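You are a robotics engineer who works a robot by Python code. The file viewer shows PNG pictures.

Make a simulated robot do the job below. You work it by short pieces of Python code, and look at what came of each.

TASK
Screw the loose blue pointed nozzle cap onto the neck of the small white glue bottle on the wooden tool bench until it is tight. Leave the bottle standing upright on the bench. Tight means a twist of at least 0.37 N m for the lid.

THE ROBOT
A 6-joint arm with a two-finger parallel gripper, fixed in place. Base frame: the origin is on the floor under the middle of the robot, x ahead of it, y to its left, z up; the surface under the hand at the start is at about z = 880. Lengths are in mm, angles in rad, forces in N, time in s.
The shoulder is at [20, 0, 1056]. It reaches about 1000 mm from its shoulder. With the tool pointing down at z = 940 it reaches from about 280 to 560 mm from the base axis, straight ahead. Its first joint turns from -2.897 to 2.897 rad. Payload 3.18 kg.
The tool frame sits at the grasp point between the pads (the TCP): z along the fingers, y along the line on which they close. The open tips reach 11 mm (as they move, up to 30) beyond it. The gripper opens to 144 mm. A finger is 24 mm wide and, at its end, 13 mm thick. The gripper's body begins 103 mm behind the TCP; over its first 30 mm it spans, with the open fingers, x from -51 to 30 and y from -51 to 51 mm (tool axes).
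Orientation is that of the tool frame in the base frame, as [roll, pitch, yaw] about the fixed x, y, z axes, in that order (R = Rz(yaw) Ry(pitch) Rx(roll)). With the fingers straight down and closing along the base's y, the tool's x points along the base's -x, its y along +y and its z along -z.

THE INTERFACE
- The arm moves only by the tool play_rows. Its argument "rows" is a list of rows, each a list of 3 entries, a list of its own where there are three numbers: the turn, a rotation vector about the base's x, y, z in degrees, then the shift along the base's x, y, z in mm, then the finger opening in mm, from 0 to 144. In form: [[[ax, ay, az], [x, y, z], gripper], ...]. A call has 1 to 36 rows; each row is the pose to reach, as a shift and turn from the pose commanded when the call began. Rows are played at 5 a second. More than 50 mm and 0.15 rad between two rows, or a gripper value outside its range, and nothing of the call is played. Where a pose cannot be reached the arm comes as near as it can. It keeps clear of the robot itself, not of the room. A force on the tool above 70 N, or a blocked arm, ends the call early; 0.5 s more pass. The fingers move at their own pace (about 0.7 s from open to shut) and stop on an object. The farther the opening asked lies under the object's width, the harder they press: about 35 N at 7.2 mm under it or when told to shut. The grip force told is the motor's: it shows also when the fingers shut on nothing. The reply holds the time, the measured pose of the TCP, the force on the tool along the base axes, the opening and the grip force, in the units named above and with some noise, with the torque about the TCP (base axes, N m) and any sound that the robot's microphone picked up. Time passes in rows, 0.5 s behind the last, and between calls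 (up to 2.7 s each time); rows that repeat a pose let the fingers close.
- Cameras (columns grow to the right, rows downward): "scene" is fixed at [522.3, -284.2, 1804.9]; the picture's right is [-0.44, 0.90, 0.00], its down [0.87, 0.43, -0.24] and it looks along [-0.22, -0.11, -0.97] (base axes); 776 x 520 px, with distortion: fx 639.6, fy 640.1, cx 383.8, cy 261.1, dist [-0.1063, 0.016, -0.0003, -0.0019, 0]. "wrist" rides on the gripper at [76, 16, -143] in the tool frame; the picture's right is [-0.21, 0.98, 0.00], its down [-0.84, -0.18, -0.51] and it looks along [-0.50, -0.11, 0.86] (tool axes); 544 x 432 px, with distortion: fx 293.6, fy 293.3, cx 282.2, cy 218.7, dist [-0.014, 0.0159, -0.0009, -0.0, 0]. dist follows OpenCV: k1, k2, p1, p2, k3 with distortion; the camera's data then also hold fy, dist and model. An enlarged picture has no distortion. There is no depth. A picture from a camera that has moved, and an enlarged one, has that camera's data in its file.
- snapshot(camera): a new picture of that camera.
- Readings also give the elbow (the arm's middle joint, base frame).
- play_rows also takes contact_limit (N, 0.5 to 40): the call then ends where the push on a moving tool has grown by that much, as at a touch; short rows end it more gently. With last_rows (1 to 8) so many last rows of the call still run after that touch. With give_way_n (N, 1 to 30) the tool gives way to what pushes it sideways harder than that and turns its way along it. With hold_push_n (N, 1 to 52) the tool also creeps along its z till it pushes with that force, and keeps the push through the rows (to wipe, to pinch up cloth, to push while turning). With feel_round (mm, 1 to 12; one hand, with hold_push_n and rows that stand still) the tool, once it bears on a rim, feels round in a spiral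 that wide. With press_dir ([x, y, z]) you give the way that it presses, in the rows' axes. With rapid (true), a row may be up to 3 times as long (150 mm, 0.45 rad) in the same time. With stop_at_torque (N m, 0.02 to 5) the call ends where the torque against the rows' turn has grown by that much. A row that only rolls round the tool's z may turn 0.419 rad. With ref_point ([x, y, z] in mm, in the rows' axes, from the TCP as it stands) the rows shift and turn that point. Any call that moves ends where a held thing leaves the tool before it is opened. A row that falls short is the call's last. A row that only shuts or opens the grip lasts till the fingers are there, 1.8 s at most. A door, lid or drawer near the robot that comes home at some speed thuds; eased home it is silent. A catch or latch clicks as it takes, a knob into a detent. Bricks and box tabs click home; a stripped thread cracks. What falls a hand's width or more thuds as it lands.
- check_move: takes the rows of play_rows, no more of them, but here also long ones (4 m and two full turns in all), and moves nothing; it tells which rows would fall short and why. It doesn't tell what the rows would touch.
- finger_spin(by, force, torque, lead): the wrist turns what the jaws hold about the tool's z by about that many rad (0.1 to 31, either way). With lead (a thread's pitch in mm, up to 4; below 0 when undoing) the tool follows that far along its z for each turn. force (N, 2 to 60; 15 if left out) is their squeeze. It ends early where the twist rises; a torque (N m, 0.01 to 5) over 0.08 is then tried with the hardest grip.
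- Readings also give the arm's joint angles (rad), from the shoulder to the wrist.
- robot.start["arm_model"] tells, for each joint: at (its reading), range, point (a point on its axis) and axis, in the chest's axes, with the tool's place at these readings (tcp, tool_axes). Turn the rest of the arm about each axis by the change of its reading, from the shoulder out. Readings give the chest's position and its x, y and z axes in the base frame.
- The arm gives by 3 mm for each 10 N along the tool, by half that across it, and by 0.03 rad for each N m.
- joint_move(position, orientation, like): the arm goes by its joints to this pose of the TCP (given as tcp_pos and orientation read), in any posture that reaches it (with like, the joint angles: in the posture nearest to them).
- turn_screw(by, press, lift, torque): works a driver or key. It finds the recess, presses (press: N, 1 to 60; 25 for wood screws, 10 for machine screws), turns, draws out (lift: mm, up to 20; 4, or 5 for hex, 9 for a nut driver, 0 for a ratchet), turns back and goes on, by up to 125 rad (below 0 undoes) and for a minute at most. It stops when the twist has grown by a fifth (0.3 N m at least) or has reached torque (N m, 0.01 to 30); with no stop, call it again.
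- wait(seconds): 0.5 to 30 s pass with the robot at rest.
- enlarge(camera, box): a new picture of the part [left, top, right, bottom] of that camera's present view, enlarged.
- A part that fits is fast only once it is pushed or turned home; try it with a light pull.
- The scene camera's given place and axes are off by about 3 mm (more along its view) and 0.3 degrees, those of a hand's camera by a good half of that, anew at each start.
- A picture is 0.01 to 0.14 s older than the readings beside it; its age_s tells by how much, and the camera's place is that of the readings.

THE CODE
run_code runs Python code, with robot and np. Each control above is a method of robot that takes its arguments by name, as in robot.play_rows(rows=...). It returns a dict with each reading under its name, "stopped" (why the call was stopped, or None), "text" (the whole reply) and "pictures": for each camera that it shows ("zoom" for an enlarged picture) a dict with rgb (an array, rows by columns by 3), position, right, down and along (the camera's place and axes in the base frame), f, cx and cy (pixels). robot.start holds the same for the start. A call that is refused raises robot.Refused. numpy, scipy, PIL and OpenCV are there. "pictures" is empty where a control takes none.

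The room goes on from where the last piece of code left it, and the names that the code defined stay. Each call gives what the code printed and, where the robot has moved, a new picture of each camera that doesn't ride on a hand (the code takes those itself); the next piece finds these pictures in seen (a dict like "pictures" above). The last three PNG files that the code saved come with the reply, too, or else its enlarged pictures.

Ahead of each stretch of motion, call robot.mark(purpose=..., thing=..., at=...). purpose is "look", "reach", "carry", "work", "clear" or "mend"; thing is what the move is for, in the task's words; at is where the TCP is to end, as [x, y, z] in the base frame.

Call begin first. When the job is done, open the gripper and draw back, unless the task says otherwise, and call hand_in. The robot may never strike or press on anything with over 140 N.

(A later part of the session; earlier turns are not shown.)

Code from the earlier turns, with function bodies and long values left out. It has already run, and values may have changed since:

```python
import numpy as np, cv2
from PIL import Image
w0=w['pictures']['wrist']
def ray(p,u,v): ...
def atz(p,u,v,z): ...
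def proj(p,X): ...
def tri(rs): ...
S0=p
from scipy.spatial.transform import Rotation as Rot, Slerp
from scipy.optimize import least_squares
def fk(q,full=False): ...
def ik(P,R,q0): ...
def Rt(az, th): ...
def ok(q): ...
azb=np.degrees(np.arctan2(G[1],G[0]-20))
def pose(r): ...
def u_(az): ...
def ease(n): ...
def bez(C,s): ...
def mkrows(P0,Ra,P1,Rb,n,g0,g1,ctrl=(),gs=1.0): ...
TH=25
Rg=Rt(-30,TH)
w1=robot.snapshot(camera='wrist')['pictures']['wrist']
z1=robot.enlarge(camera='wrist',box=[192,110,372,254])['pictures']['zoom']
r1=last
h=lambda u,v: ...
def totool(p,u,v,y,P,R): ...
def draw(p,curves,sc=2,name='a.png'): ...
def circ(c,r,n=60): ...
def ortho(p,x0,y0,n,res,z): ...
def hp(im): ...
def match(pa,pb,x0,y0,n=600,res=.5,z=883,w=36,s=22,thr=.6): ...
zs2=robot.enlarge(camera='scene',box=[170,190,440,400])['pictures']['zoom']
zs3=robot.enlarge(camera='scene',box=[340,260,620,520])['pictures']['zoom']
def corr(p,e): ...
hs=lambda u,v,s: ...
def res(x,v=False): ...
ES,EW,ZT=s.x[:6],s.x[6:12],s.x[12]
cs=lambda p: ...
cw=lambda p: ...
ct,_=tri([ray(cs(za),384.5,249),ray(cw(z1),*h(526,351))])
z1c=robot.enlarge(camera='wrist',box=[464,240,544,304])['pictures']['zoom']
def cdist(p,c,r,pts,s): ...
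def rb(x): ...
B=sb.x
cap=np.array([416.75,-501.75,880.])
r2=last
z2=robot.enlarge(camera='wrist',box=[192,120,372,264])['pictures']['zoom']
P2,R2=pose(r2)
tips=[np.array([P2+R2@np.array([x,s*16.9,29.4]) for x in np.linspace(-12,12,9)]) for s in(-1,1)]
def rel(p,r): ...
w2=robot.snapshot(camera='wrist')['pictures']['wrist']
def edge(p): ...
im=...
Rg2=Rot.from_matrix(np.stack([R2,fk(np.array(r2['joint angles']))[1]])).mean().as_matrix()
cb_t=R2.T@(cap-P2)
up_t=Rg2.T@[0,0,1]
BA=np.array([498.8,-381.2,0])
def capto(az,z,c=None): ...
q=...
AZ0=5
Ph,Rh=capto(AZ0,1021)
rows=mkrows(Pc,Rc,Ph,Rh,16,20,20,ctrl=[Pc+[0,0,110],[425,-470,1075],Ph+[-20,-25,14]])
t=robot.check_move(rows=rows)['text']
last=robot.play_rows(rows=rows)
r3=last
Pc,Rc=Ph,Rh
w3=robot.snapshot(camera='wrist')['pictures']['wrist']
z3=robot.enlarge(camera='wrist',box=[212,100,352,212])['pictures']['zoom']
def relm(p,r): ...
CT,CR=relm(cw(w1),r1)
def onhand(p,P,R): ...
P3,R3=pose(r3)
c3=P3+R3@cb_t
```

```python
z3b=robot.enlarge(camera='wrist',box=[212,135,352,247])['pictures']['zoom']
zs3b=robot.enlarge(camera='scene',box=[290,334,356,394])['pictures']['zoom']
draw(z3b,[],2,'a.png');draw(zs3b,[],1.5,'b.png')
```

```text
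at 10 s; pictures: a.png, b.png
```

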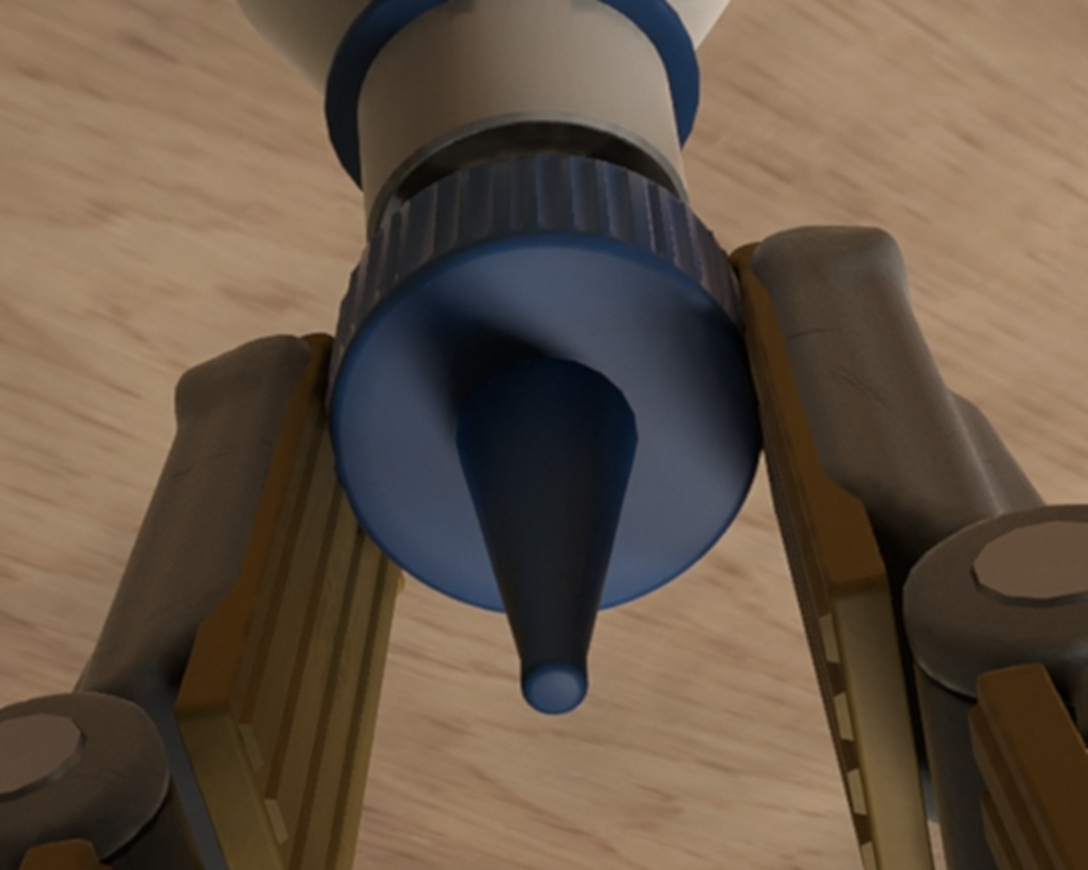

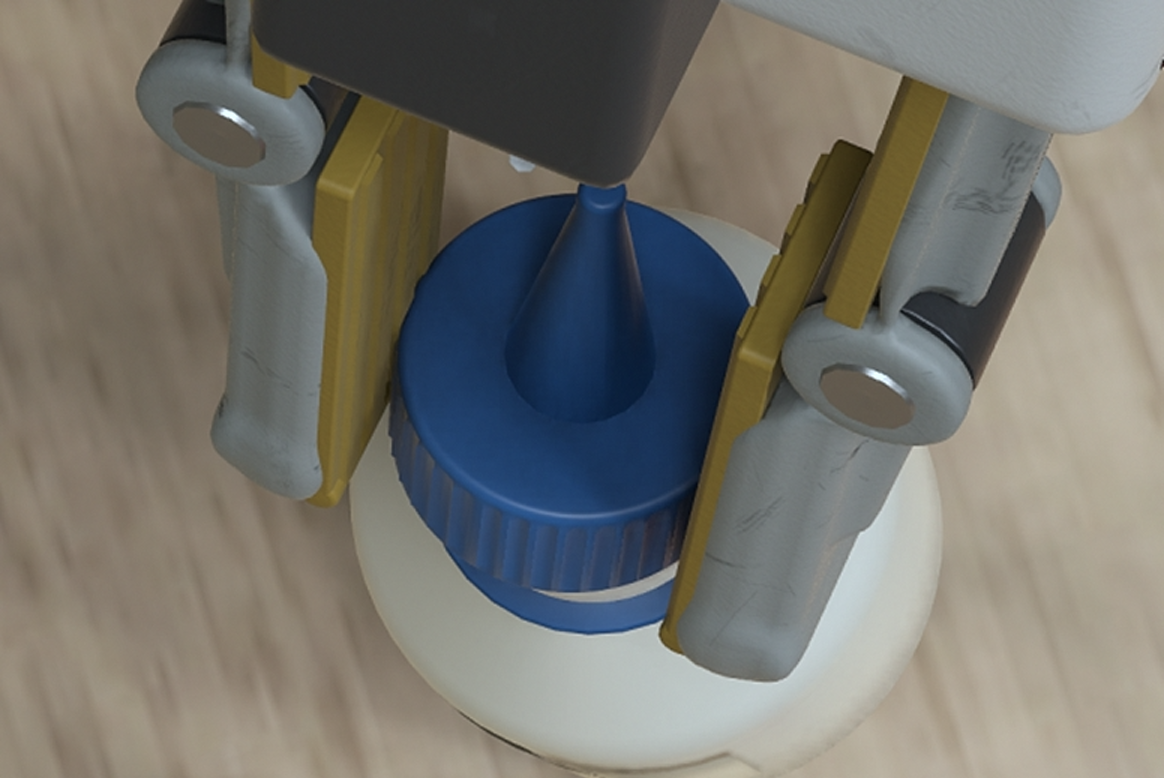

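```python
def circ3(c,r,ax,n=60):
    ax=np.array(ax,float)/np.linalg.norm(ax);a=np.cross(ax,[0,1,0]);a/=np.linalg.norm(a);b=np.cross(ax,a)
    t=np.linspace(0,2*np.pi,n,endpoint=False);return np.array(c)+r*(np.outer(np.cos(t),a)+np.outer(np.sin(t),b))
def cd3(p,c,r,ax,pts,s):
    Q=proj(p,circ3(c,r,ax,1440));o=[]
    for uv in pts:
        q=np.array(hs(*uv,s));i=np.argmin(((Q-q)**2).sum(1));t=Q[(i+1)%1440]-Q[i-1];t/=np.linalg.norm(t);d=q-Q[i]
        o.append(t[0]*d[1]-t[1]*d[0])
    return np.array(o)
zz=onhand(z3b,P3,R3)
tp,e1=tri([ray(cs(zs3b),*hs(603,195,1.5)),ray(zz,*h(555,689))])
tc,e2=tri([ray(cs(zs3b),*hs(580,355,1.5)),ray(zz,*h(547,434))])
print(tp,e1,tc,e2,np.linalg.norm(tp-tc));ax=(tp-tc)/np.linalg.norm(tp-tc);print(ax,np.degrees(np.arccos(ax[2])),R3.T@ax,R3.T@(tc-P3))
print('before: top centre in tool',cb_t+15.3*up_t)
# hand pose from bench features
m3=match(cs(zs3),onhand(w3,P3,R3),430,-400,z=ZT)+match(cs(zs2),onhand(w3,P3,R3),380,-640,z=ZT)
print(len(m3))
for k in m3[::4]:print(k[2][:2],k[3][:2],round(k[4],2))
def handpose(w,P,R,ms):
    def f(x):
        p_=onhand(w,P+x[:3],Rot.from_rotvec(x[3:],degrees=True).as_matrix()@R)
        return np.r_[np.concatenate([proj(p_,k[2])[0]-k[1] for k in ms if k[4]>.75]),x[:3]*.5,x[3:]*3]
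    s=least_squares(f,np.zeros(6),loss='soft_l1');return P+s.x[:3],Rot.from_rotvec(s.x[3:],degrees=True).as_matrix()@R,s.x,np.std(s.fun)
P3v,R3v,dx,sd=handpose(w3,P3,R3,m3);print(P3v,dx,sd,fk(np.array(r3['joint angles']))[0])
draw(onhand(z3,P3v,R3v),[circ(BA+[0,0,B[2]],B[3]),circ(BA+[0,0,B[4]],B[5]),circ(BA+[0,0,B[4]],B[3])],2,'a.png')
draw(zz,[circ3(tc,16.6,ax),circ3(tc-15.3*ax,16.8,ax)],2,'b.png')
```

```text
[ 480.293 -382.304 1073.017] [np.float64(0.06642069066144277), np.float64(0.06642069066147832)] [ 492.511 -381.386 1041.763] [np.float64(0.06252425896126498), np.float64(0.06252425896130605)] 33.57052557982015
[-0.364 -0.027  0.931] 21.40612469144093 [-0.066  0.005 -0.998] [ 6.306  0.1   13.21 ]
before: top centre in tool [ 1.662 -0.021 20.706]
63
[ 619. -311.] [1. 0.] 0.85
[ 539. -231.] [ 1.5 -0.5] 0.91
[ 579. -211.] [1.5 0. ] 0.91
[ 559. -191.] [1.5 0. ] 0.92
[ 539. -171.] [1.5 0. ] 0.94
[ 579. -151.] [ 1.  -0.5] 0.91
[ 529. -591.] [2.5 1. ] 0.94
[ 609. -591.] [2. 1.] 0.83
[ 549. -571.] [2.  0.5] 0.91
[ 489. -551.] [2.5 0.5] 0.95
[ 569. -551.] [2.  0.5] 0.93
[ 509. -531.] [2.  0.5] 0.93
[ 469. -511.] [2.5 0.5] 0.98
[ 549. -511.] [2.  0.5] 0.93
[ 509. -491.] [2.  0.5] 0.95
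[ 509. -471.] [2.  0.5] 0.94
[ 490.356 -381.34  1057.182] [-2.244  0.16   0.782 -0.046  0.017 -0.159] 0.21182371634098623 [ 491.668 -381.808 1055.731]
at 10 s; pictures: a.png, b.png
```

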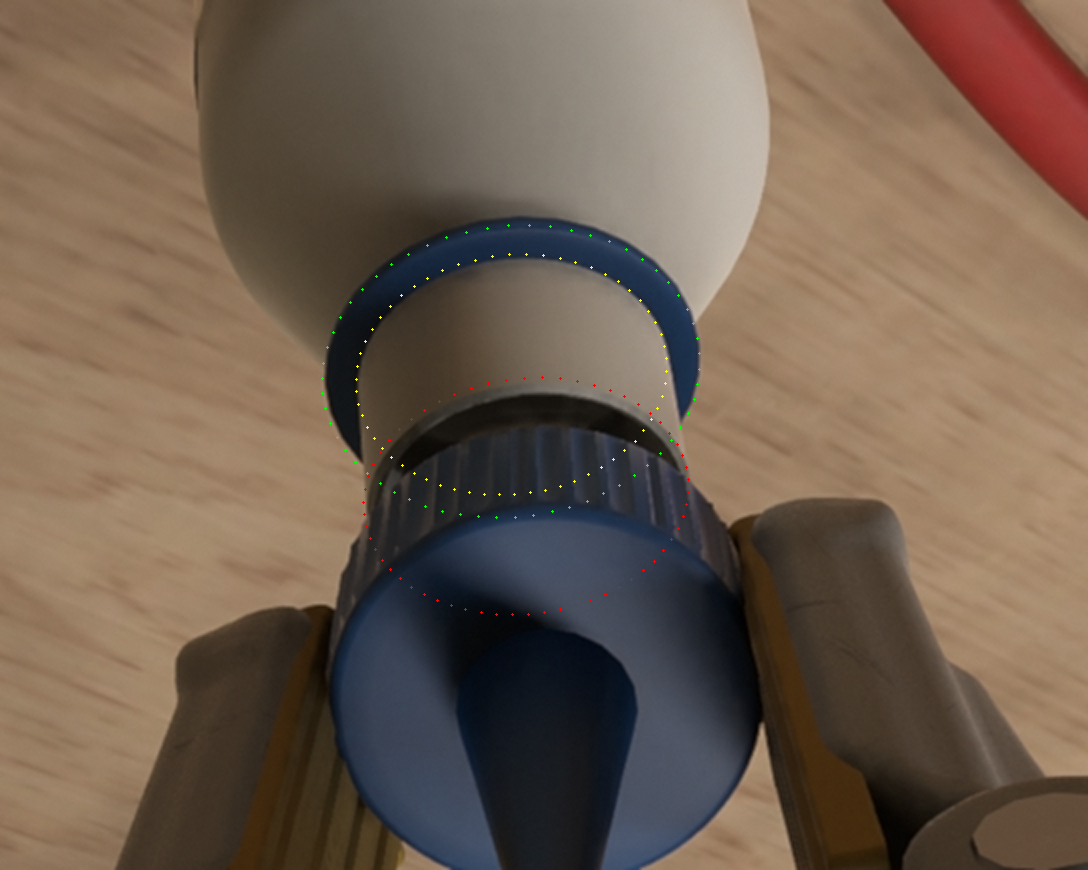

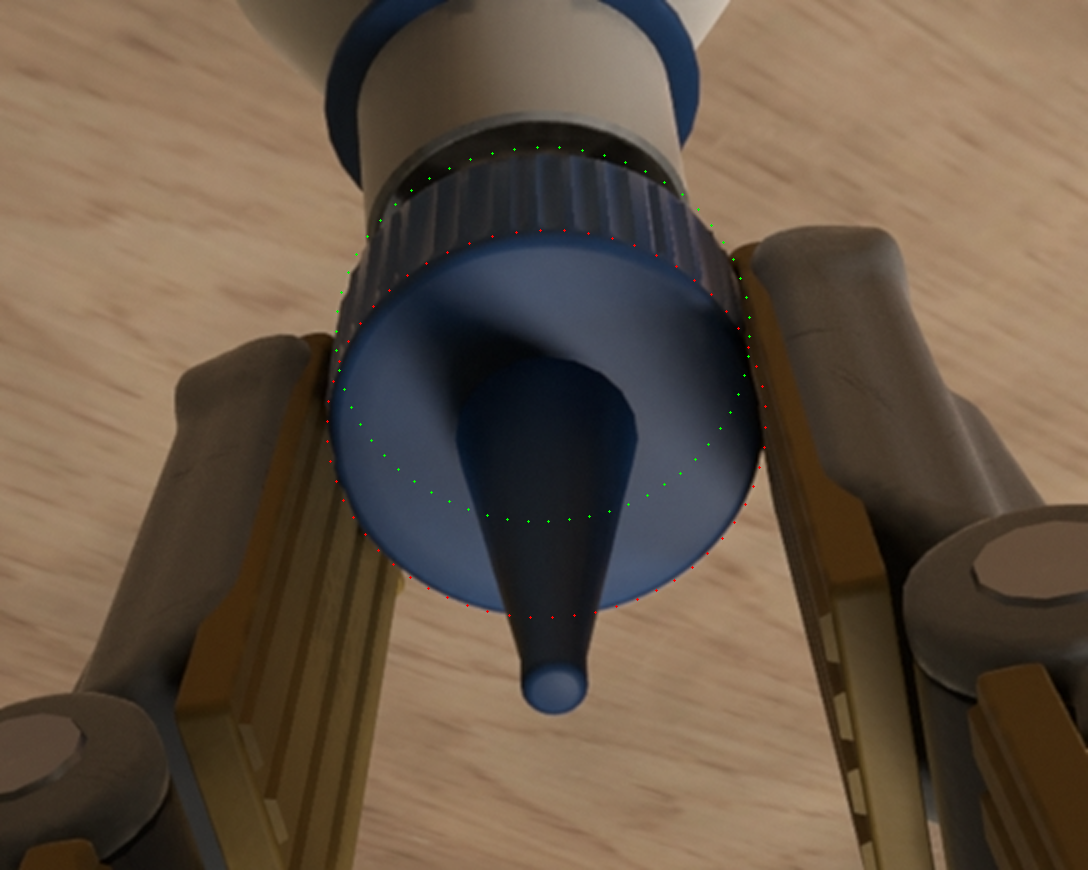

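```python
def capfit(zw,P,R,zsn,ptsw,botw,tipw,ptss,tips_,x0):
    zz=onhand(zw,P,R)
    def f(x):
        c=x[:3];a=np.array([x[3],x[4],1]);a/=np.linalg.norm(a)
        return np.r_[cd3(zz,c-.3*a,x[5],a,ptsw,2),cd3(zz,c-15.3*a,16.8,a,botw,2)*.5,proj(zz,c+34*a)[0]-h(*tipw),cd3(cs(zsn),c-.3*a,x[5],a,ptss,1.5),proj(cs(zsn),c+34*a)[0]-hs(*tips_,1.5)]
    s=least_squares(f,x0,diff_step=1e-5,x_scale=[1,1,1,.03,.03,1]);a=np.array([s.x[3],s.x[4],1]);a/=np.linalg.norm(a)
    return s.x[:3],a,s.x[5],s.fun
tc,ax,rr,fu=capfit(z3b,P3v,R3v,zs3b,[(330,420),(762,425),(470,605),(640,598),(380,545),(720,535)],[(550,154)],(555,689),[(398,370),(540,197),(700,233),(440,252)],(603,195),[*tc,-.39,-.03,16.6])
print(tc,ax,rr,fu);a_t=R3v.T@ax;cb_t2=R3v.T@(tc-15.3*ax-P3v);print(a_t,np.degrees(np.arcsin(a_t[0])),cb_t2)
def rb2(x):
    X,Y,zr,rr,zc,rc=x;zz=onhand(z3,P3v,R3v)
    r=rb(x);r[10:]*=.3
    return np.r_[r,cdist(zz,[X,Y,zr],rr,[(535,386),(420,417),(650,421)],2),cdist(zz,[X,Y,zc],rr,[(525,258),(358,385),(666,350)],2),cdist(zz,[X,Y,zc-.5],rc,[(325,380),(700,355)],2)]
sb=least_squares(rb2,B,diff_step=1e-5);print(sb.x,sb.fun)
for zb_ in (1020,1017,1014,1010,1006,1002):
    q=np.array([0.669,0.38,0,1.734,0,0.591,0])
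    for th in np.arange(20,5,-.25):
        R=Rt(azb,th);q,e=ik(BA+[0,0,zb_]-R@cb_t2,R,q)
        if not ok(q):break
    print(zb_,th+.25)
for th in (15,14.5,14,13.5,13,12):
    R=Rt(azb,th);P=BA+[0,0,1016]-R@cb_t2
    print(th,robot.check_move(rows=mkrows(Pc,Rc,P,R,10,20,20))['text'])
```

```text
[ 492.566 -381.368 1040.713] [-0.362 -0.028  0.932] 16.81167765679337 [-1.332 -0.779  0.432  1.103 -1.639 -0.64  -0.39  -0.294  0.375  1.091
  0.103  0.818  0.688  0.288 -0.105]
[-0.068  0.003 -0.998] -3.918149101180178 [ 6.064 -0.263 31.103]
[ 498.808 -381.132 1013.085   14.011  996.936   17.038] [-0.107  0.148  0.312  0.147 -0.644  0.576  0.124 -0.289  0.338 -0.062
  1.202  0.342 -0.209  1.301 -0.364  0.9    1.188 -0.997  1.243 -1.177
 -1.566 -0.455  0.421 -0.994  0.424]
1020 15.0
1017 14.75
1014 14.5
1010 14.0
1006 13.75
1002 13.25
15 every row is in reach
14.5 every row is in reach
14 every row is in reach
13.5 every row is in reach
13 every row is in reach
12 would fall short: row 9, 10 (row 9: joint 5 at its end (1 is at the shoulder); short by 3.0 mm and 0.052 rad; no clear posture reaches the last pose from here; it does with the tool turned by [-0.209, 0.157, -0.052] rad about the base axes)
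at 10 s; pictures: scene
```

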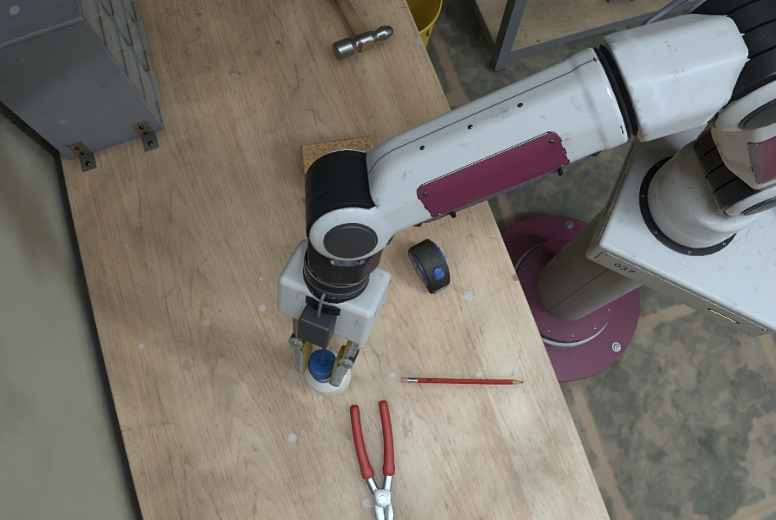

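```python
B=sb.x;BA=np.array([B[0],B[1],0])
off=P3v-Pc
def arc(az0,th0,c0,az1,th1,c1,ct_,n,g0,g1=None,ss=None):
    out=[]
    for s in (ease(n) if ss is None else ss):
        R=Rt(az0+(az1-az0)*s,th0+(th1-th0)*s);c=np.array(c0)+(np.array(c1)-c0)*s
        out.append((c-R@ct_,R,g0 if g1 is None else g0+(g1-g0)*s))
    return out
def torows(ps):
    return [[Rot.from_matrix(R@Rc.T).as_rotvec(degrees=True).tolist(),(P-Pc).tolist(),float(g)] for P,R,g in ps]
ps=arc(AZ0,25,Pc+Rc@cb_t2,azb,14.9,BA+[0,0,1018]-off,cb_t2,10,20)
rows=torows(ps);t=robot.check_move(rows=rows)['text'];print(t);assert 'every row' in t
robot.mark(purpose='mend',thing='blue nozzle cap',at=ps[-1][0].tolist())
last=robot.play_rows(rows=rows);Pc,Rc=ps[-1][:2];print(Pc,last['text']);r4=last
w4=robot.snapshot(camera='wrist')['pictures']['wrist']
z4=robot.enlarge(camera='wrist',box=[212,125,352,237])['pictures']['zoom']
zs4=robot.enlarge(camera='scene',box=[290,334,356,394])['pictures']['zoom']
def vis(w,r):
    P,R=pose(r);ms=[]
    for sp,x0,y0 in((zs3,430,-400),(zs2,380,-640),(S0,520,-640)):ms+=match(cs(sp),onhand(w,P,R),x0,y0,z=ZT)
    Pv,Rv,dx,sd=handpose(w,P,R,ms);print('vis',len(ms),Pv,dx,round(sd,2));return Pv,Rv
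P4,R4=vis(w4,r4)
c=P4+R4@cb_t2;a=R4@a_t;print(c,a)
cv=[circ3(c,16.8,a),circ3(c+15.1*a,16.8,a),circ(BA+[0,0,B[4]],B[3]),circ3(c+49.3*a,2.2,a,12),circ(BA+[0,0,B[2]],B[3])]
draw(onhand(z4,P4,R4),cv,2,'a.png');draw(cs(zs4),cv,1.5,'b.png')
```

```text
every row is in reach
[ 498.476 -380.096 1048.203] time: 12.4
tcp_pos: [498.0, -379.9, 1048.8]
orientation: [3.14, 0.259, 2.475]
wrist_force: [0.8, 0.1, 0.7]
moment: [-0.01, 0.0, 0.0]
gripper_width: 32.9
grip_force: 34.8
joint angles: [0.674, 0.475, 0.0, 1.457, 0.003, 0.949, -0.007]
elbow: [188.3, -134.4, 1388.1]
joints allow a turn about the tool's z of: [2.967, -2.967]
chest position: [0.3, -0.3, 1056.0]
chest axes: [[1.0, 0.0, 0.0], [0.0, 1.0, 0.0], [0.0, 0.0, 1.0]]
vis 83 [ 497.176 -379.247 1048.938] [-0.824  0.653  0.138 -0.014 -0.278 -0.088] 0.22
[ 498.849 -380.726 1017.326] [-0.153  0.119  0.981]
at 12 s; pictures: scene, a.png, b.png
```

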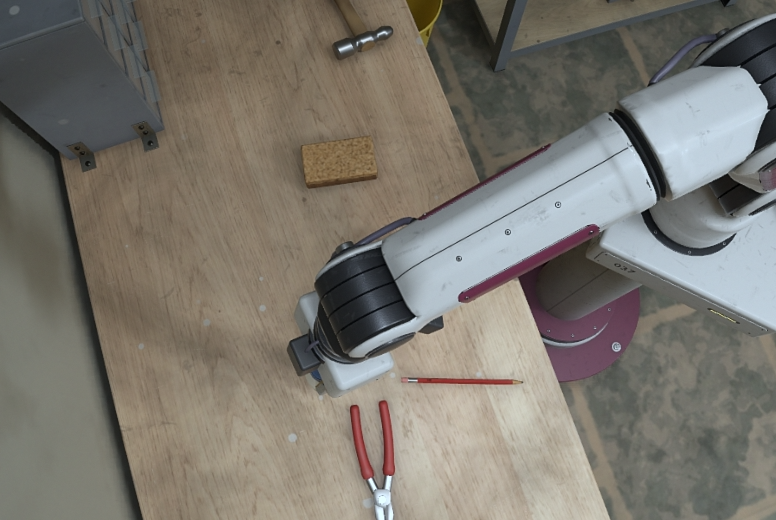

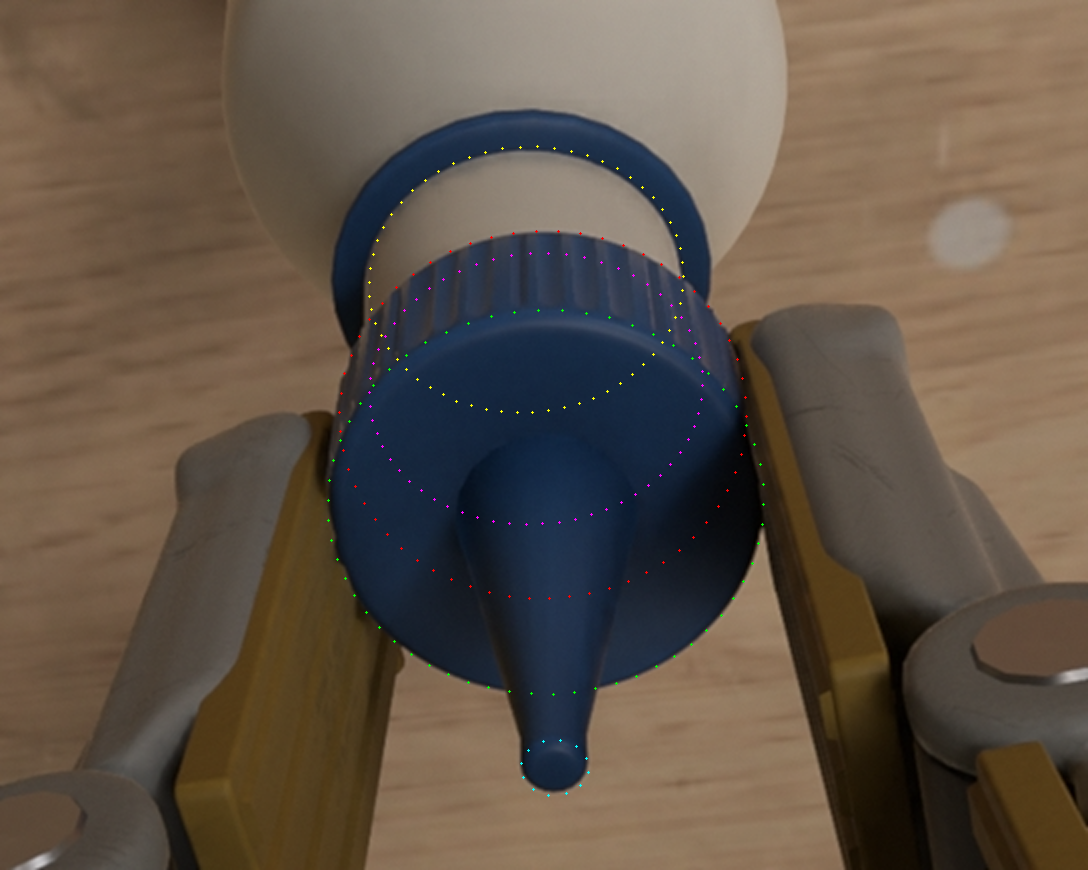

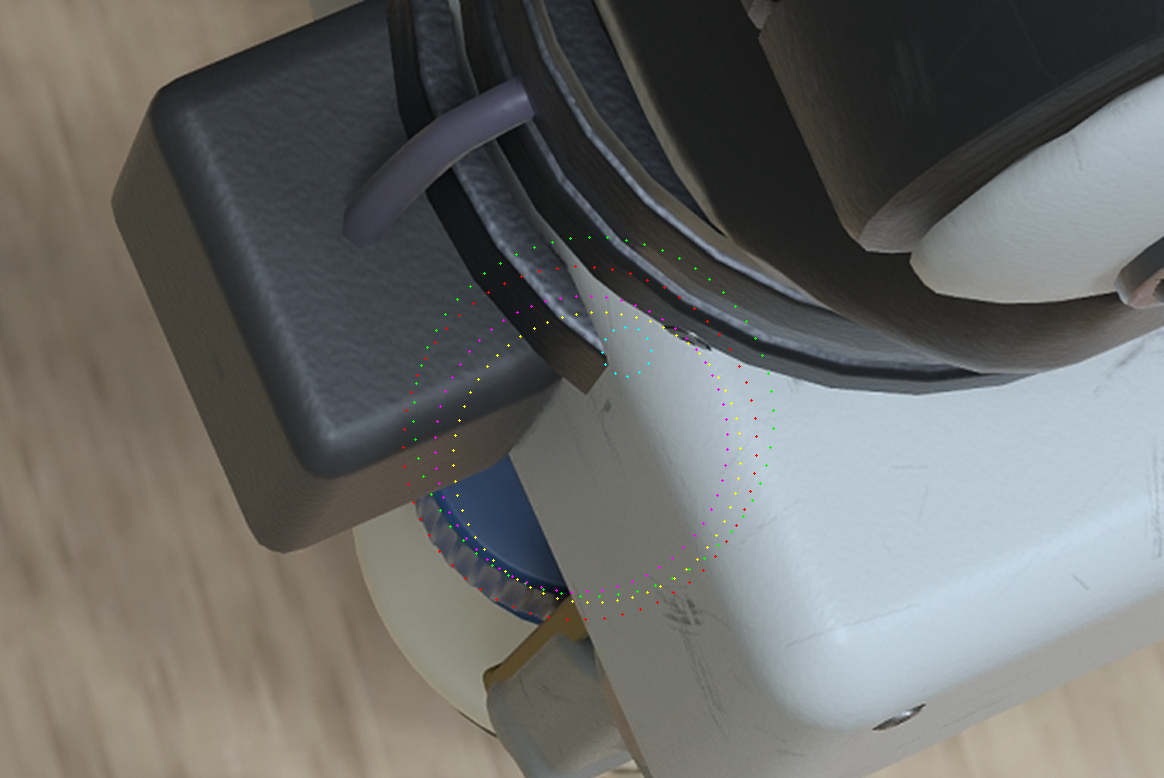

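```python
ur=u_(azb);ut=u_(azb+90)
c0=Pc+Rc@cb_t2
ps=arc(azb,14.9,c0,azb,14.2,c0+0.55*ur-0.6*ut+[0,0,-9.4],cb_t2,6,20)
# centre first, within the first rows
ps=[(P+(0.55*ur-0.6*ut)*(min(1,3*s)-s),R,g) for (P,R,g),s in zip(ps,ease(6))]
rows=torows(ps)
robot.mark(purpose='carry',thing='blue nozzle cap',at=ps[-1][0].tolist())
last=robot.play_rows(rows=rows,contact_limit=3);Pc,Rc=ps[-1][:2];print(Pc,last['text']);r5=last
w5=robot.snapshot(camera='wrist')['pictures']['wrist']
z5=robot.enlarge(camera='wrist',box=[212,125,352,237])['pictures']['zoom']
P5,R5=vis(w5,r5)
c=P5+R5@cb_t2;a=R5@a_t;print(c,a)
cv=[circ3(c,16.8,a),circ3(c+15.1*a,16.8,a),circ(BA+[0,0,B[4]],B[3]),circ3(c+49.3*a,2.2,a,12),circ(BA+[0,0,B[4]-.5],B[5])]
draw(onhand(z5,P5,R5),cv,2,'a.png')
```

```text
[ 498.839 -381.148 1038.827] time: 13.9
tcp_pos: [499.9, -381.0, 1040.4]
orientation: [-3.139, 0.248, 2.473]
wrist_force: [-0.9, 0.6, -0.3]
moment: [-0.01, 0.03, -0.02]
gripper_width: 32.9
grip_force: 34.6
joint angles: [0.67, 0.492, 0.0, 1.454, -0.002, 0.948, -0.002]
elbow: [191.0, -137.5, 1383.3]
joints allow a turn about the tool's z of: [2.967, -2.967]
chest position: [0.3, -0.3, 1056.0]
chest axes: [[1.0, 0.0, 0.0], [0.0, 1.0, 0.0], [0.0, 0.0, 1.0]]
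vis 84 [ 498.933 -379.999 1039.763] [-0.967  1.001 -0.637  0.012 -0.224  0.053] 0.2
[ 500.223 -381.35  1008.128] [-0.141  0.115  0.983]
at 14 s; pictures: scene, a.png
```

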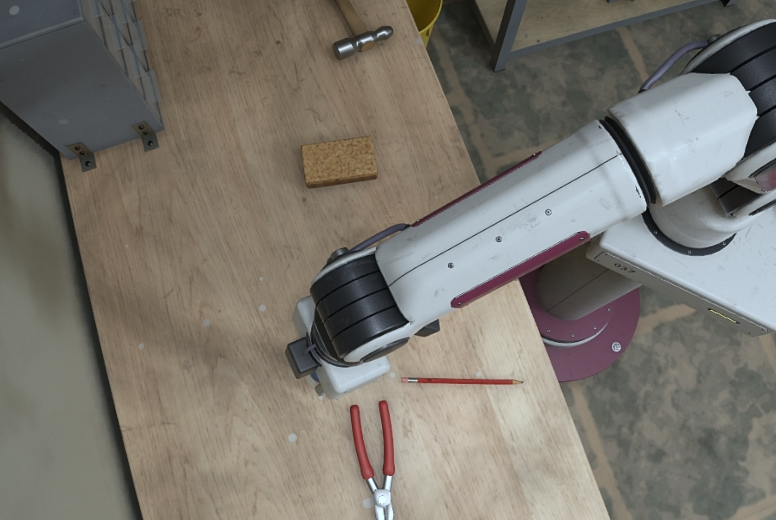

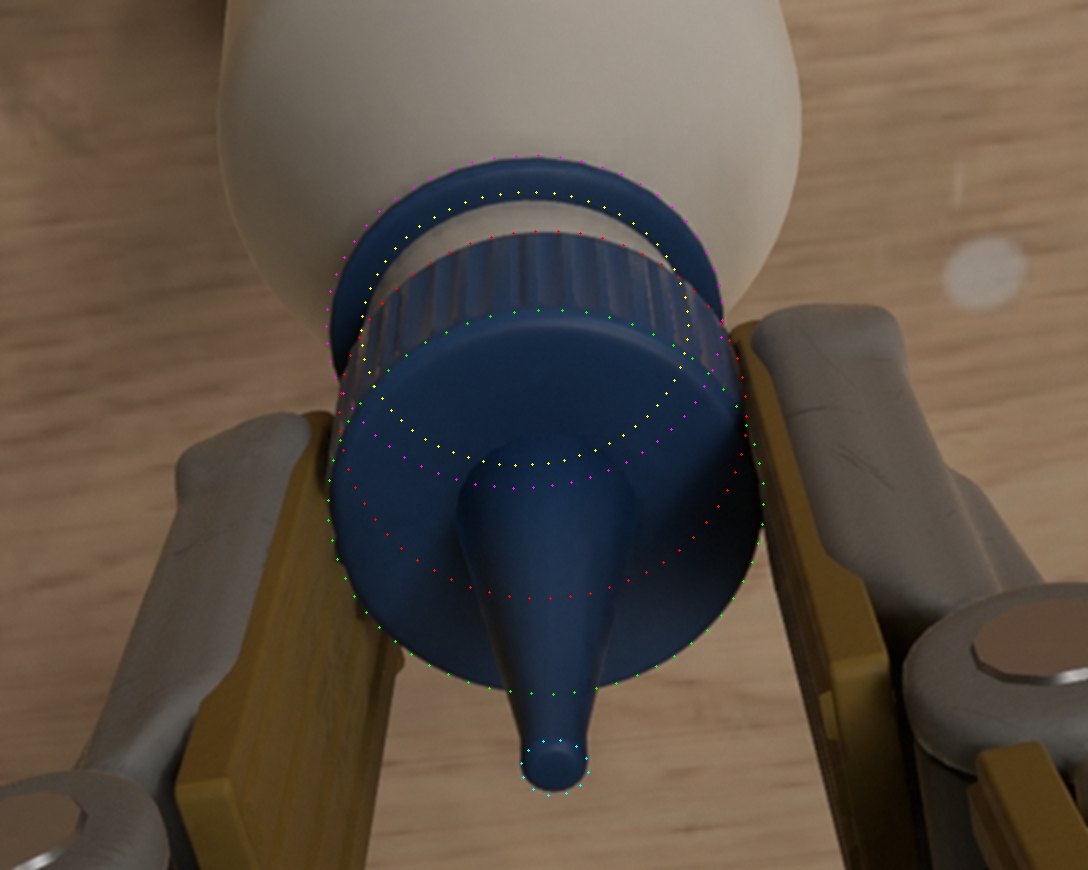

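```python
AZ0=9
off=np.array([-0.3,0.8,1.0])
c0=Pc+Rc@cb_t
c1=BA+[0,0,1000]-off
ps=[(Pc,Rc,46)]
q=np.array(r5['joint angles'])
for s in ease(10):
    R=Rt(azb+(AZ0-azb)*s,14.2+(25-14.2)*s);P=c0+(c1-c0)*s-R@cb_t;ps.append((P,R,46))
    q,e=ik(P,R,q);assert ok(q),q
rows=torows(ps)
robot.mark(purpose='reach',thing='blue nozzle cap',at=ps[-1][0].tolist())
last=robot.play_rows(rows=rows);Pc,Rc=ps[-1][:2];print(Pc,last['text']);r6=last
w6=robot.snapshot(camera='wrist')['pictures']['wrist']
z6=robot.enlarge(camera='wrist',box=[202,130,362,258])['pictures']['zoom']
zs6=robot.enlarge(camera='scene',box=[290,334,356,394])['pictures']['zoom']
P6,R6=vis(w6,r6)
def model(zb_,c=None):
    c=BA if c is None else c
    return [circ(c+[0,0,zb_],16.8),circ(c+[0,0,zb_+15.1],16.8),circ(c+[0,0,B[4]],B[3]),circ(c+[0,0,zb_+49.3],2.2,12),circ(c+[0,0,B[4]-.5],B[5])]
draw(onhand(z6,P6,R6),model(1002),2,'a.png');draw(cs(zs6),model(1002),1.5,'b.png')
```

```text
[ 491.909 -383.073 1033.769] time: 16.9
tcp_pos: [492.8, -382.9, 1034.2]
orientation: [3.14, 0.435, -2.984]
wrist_force: [0.0, 0.1, -0.9]
moment: [0.02, 0.01, 0.0]
gripper_width: 45.9
grip_force: 0.1
joint angles: [0.838, 0.492, 0.0, 1.52, 0.456, 0.934, -1.234]
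elbow: [168.2, -166.3, 1387.4]
joints allow a turn about the tool's z of: [4.189, -1.745]
chest position: [0.3, -0.3, 1056.0]
chest axes: [[1.0, 0.0, 0.0], [0.0, 1.0, 0.0], [0.0, 0.0, 1.0]]
vis 120 [ 490.916 -382.734 1034.59 ] [-1.884  0.166  0.39   0.1   -0.114 -0.03 ] 0.25
at 17 s; pictures: scene, a.png, b.png
```

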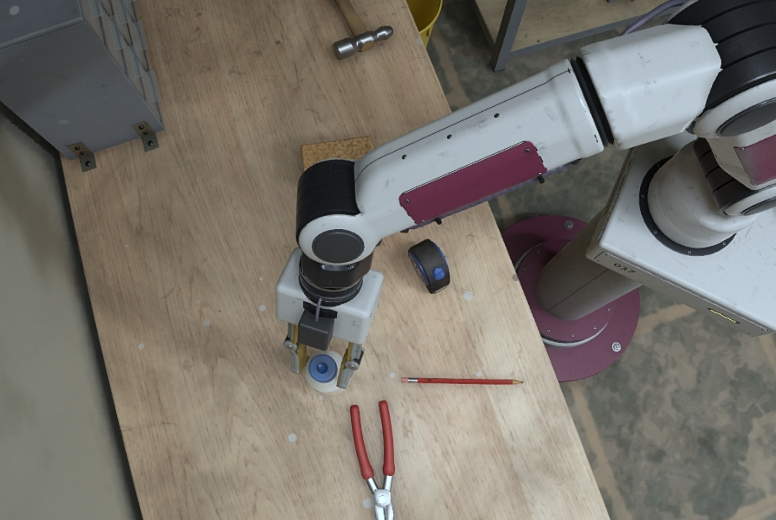

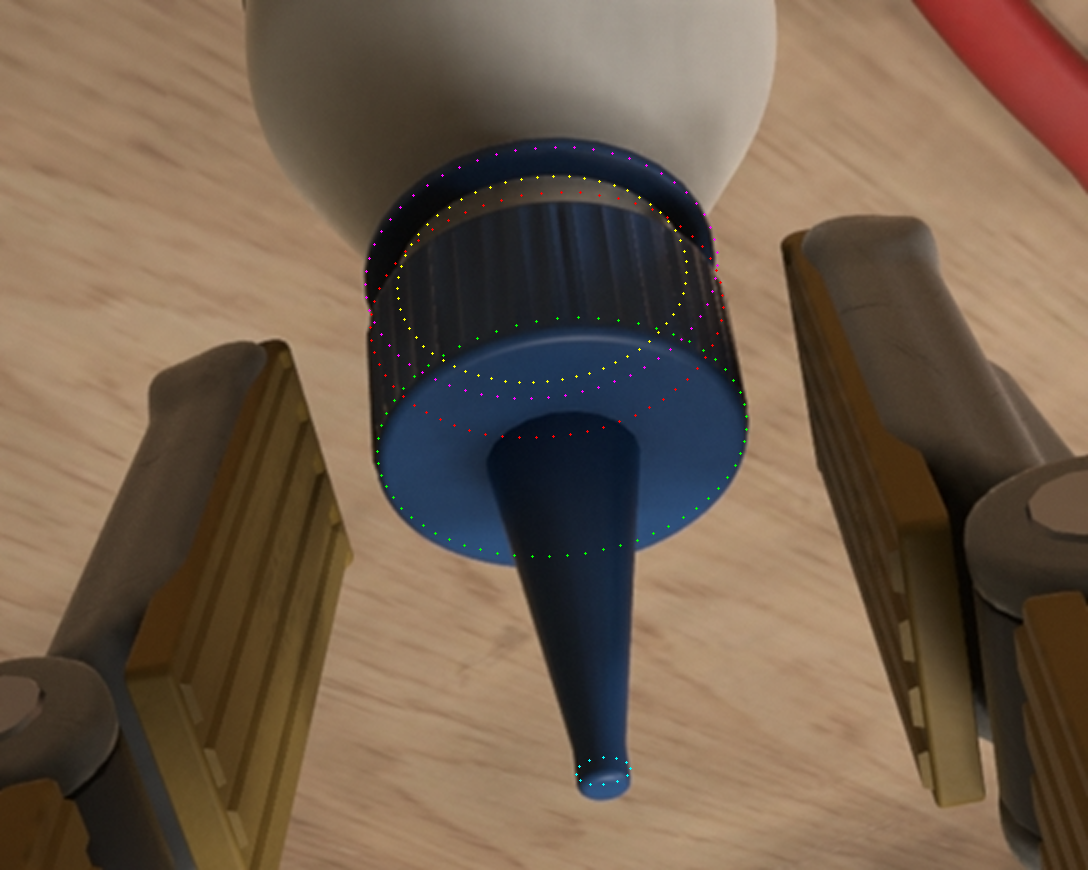

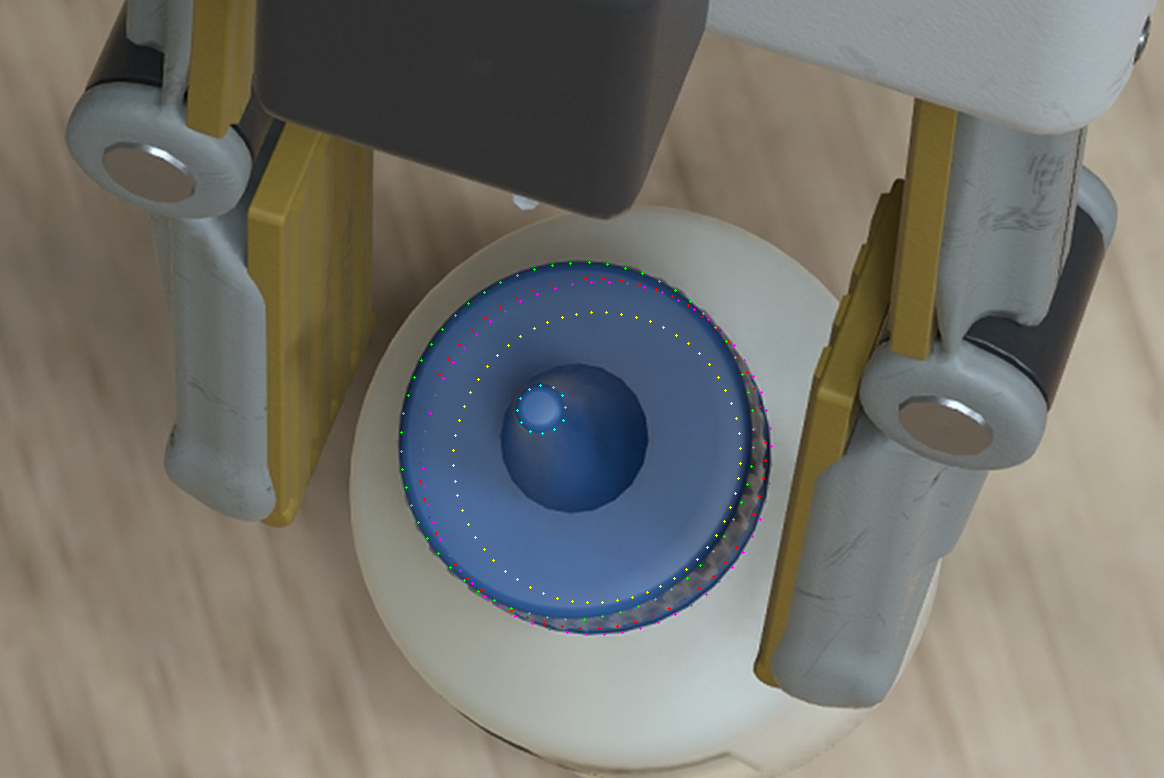

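```python
off=np.array([-0.9,0.45,0.9])
gt=Rt(0,25).T@np.array([6.3,0,-31.8])   # point on the cap's axis, level with the pads' low corner
def gp(az,zc,c=None):
    R=Rt(az,25);return (BA if c is None else c)+[0,0,zc]-off-R@gt,R
P,R=gp(AZ0,1002.0);print(P-Pc)
robot.mark(purpose='work',thing='blue nozzle cap',at=P.tolist())
last=robot.play_rows(rows=torows([(P,R,40),(P,R,28.5)]));Pc,Rc=P,R;print(last['text'])
last=robot.play_rows(rows=torows([(P,R,28.5)]*3),hold_push_n=10,press_dir=[0,0,-1]);print(last['text'])
def look(zb_,c=None):
    global wl,zl,zsl,Pv,Rv
    wl=robot.snapshot(camera='wrist')['pictures']['wrist']
    zl=robot.enlarge(camera='wrist',box=[202,130,362,258])['pictures']['zoom']
    zsl=robot.enlarge(camera='scene',box=[290,337,356,397])['pictures']['zoom']
    Pv,Rv=vis(wl,last);print('grip point',Pv+Rv@gt)
    draw(onhand(zl,Pv,Rv),model(zb_,c),2,'a.png');draw(cs(zsl),model(zb_,c),1.5,'b.png');draw(onhand(wl,Pv,Rv),[circ((BA if c is None else c)+[0,0,883],28.2)],2,'c.png')
look(1003.1)
```

```text
[ 1.577  0.505 -0.869]
time: 17.9
tcp_pos: [493.2, -383.1, 1033.8]
orientation: [3.14, 0.435, -2.984]
wrist_force: [1.3, 0.0, -0.1]
moment: [0.02, -0.02, 0.0]
gripper_width: 33.5
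grip_force: 20.2
joint angles: [0.836, 0.494, 0.0, 1.522, 0.457, 0.932, -1.232]
elbow: [167.4, -162.4, 1386.6]
joints allow a turn about the tool's z of: [4.189, -1.745]
chest position: [0.3, -0.3, 1056.0]
chest axes: [[1.0, 0.0, 0.0], [0.0, 1.0, 0.0], [0.0, 0.0, 1.0]]
time: 18.7
tcp_pos: [493.1, -383.3, 1033.7]
orientation: [3.14, 0.438, -2.985]
wrist_force: [-0.7, 1.3, 12.3]
mean force: [-0.6, 0.95, 8.12]
moment: [0.12, 0.02, 0.02]
gripper_width: 33.5
grip_force: 20.5
joint angles: [0.836, 0.494, 0.0, 1.524, 0.461, 0.93, -1.236]
elbow: [168.3, -164.8, 1384.5]
joints allow a turn about the tool's z of: [4.189, -1.745]
chest position: [0.1, -0.2, 1056.0]
chest axes: [[1.0, 0.0, 0.0002], [0.0, 1.0, -0.0001], [-0.0002, 0.0001, 1.0]]
vis 125 [ 491.783 -382.525 1033.475] [-1.317  0.775 -0.225  0.153 -0.035  0.009] 0.3
grip point [ 498.07  -381.398 1001.693]
at 19 s; pictures: scene, a.png, b.png, c.png
```

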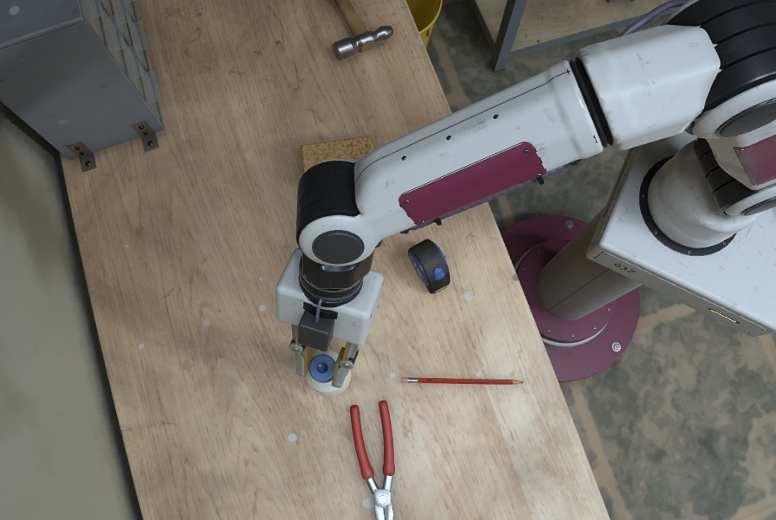

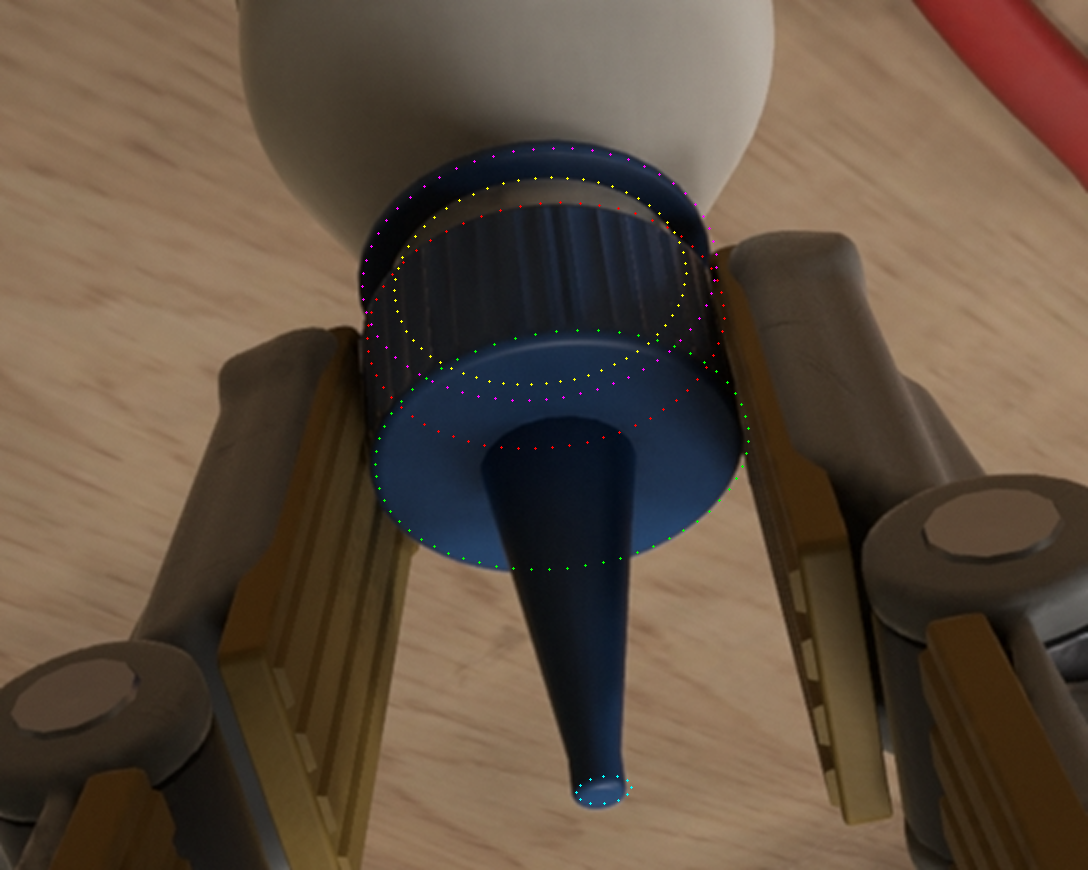

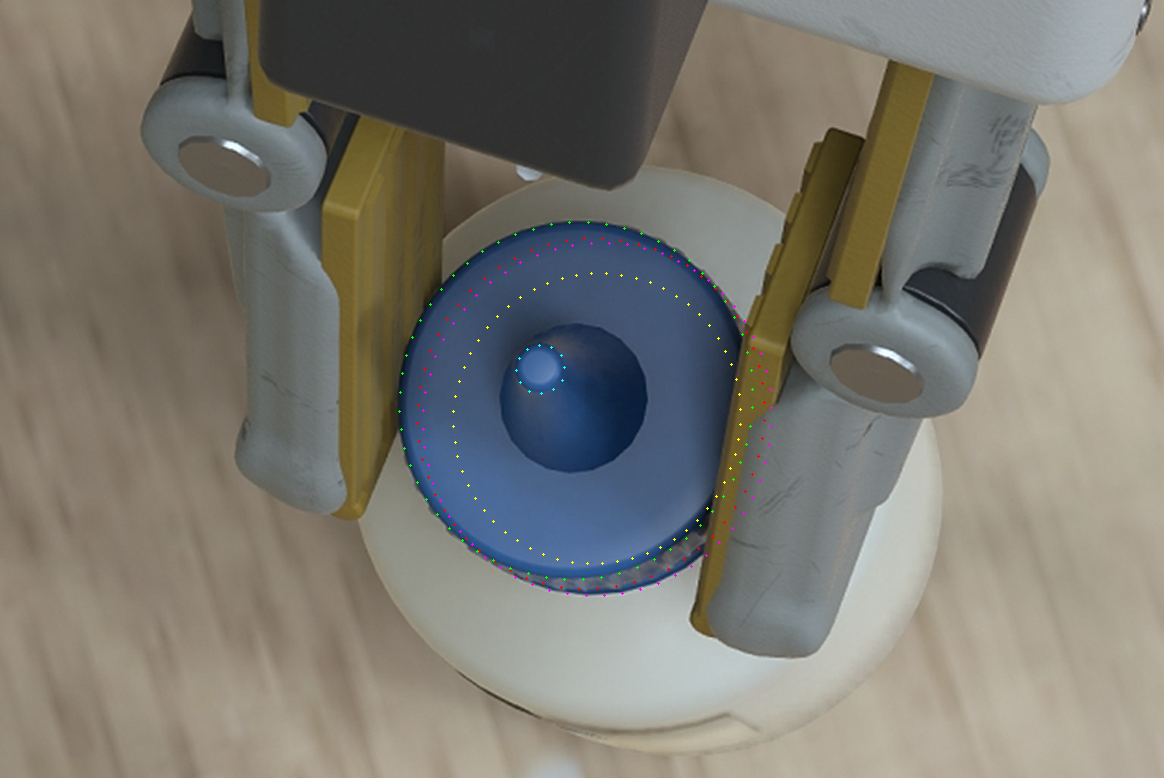

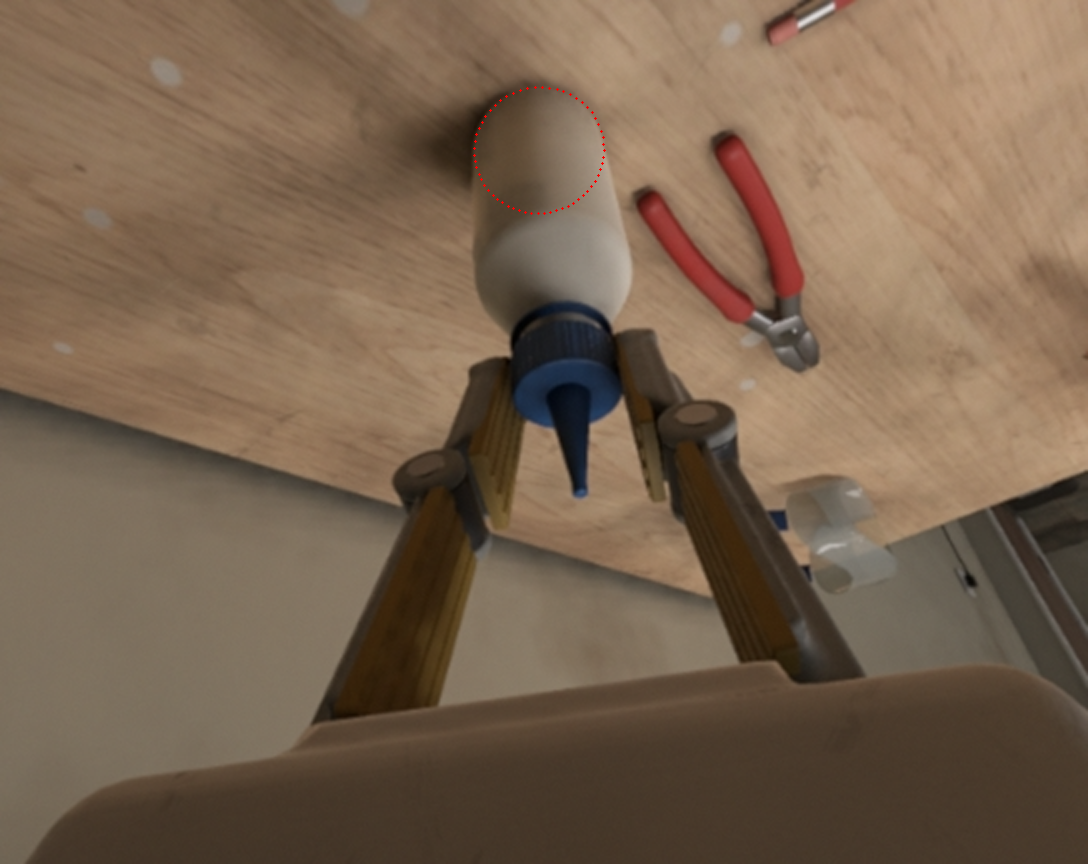

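```python
def trap(n):
    v=np.minimum(1,np.minimum(np.arange(1,n+1)/3,np.arange(n,0,-1)/3));return np.cumsum(v)/v.sum()
def turnrows(az0,daz,n,g,rad=7.0,sh=(0,0,0)):
    return [[[0,0,float(daz*s)],(rad*(u_(az0)-u_(az0+daz*s))+np.array(sh)*s).tolist(),g] for s in trap(n)]
rows=turnrows(AZ0,-94,15,28.5)
t=robot.check_move(rows=rows)['text'];print(t);assert 'every row' in t
robot.mark(purpose='work',thing='blue nozzle cap',at=(Pc+rows[-1][1]).tolist())
last=robot.play_rows(rows=rows,hold_push_n=12,press_dir=[0,0,-1],stop_at_torque=0.25);print(last['text'])
look(1002.3)
```

```text
every row is in reach
time: 22.1
tcp_pos: [500.1, -375.3, 1031.9]
orientation: [-3.14, 0.44, 1.664]
wrist_force: [-2.8, 0.2, 11.8]
moment: [-0.1, 0.18, 0.03]
gripper_width: 33.5
grip_force: 19.8
joint angles: [0.51, 0.49, 0.0, 1.534, -0.464, 0.913, 1.22]
elbow: [212.0, -106.1, 1384.4]
joints allow a turn about the tool's z of: [1.745, -4.189]
chest position: [0.1, -0.2, 1056.0]
chest axes: [[1.0, 0.0, 0.0002], [0.0, 1.0, -0.0001], [-0.0002, 0.0001, 1.0]]
vis 104 [ 498.897 -375.122 1032.406] [-1.203  0.178  0.506 -0.166 -0.227  0.016] 0.32
grip point [ 499.572 -381.607 1000.65 ]
at 22 s; pictures: scene, a.png, b.png, c.png
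```

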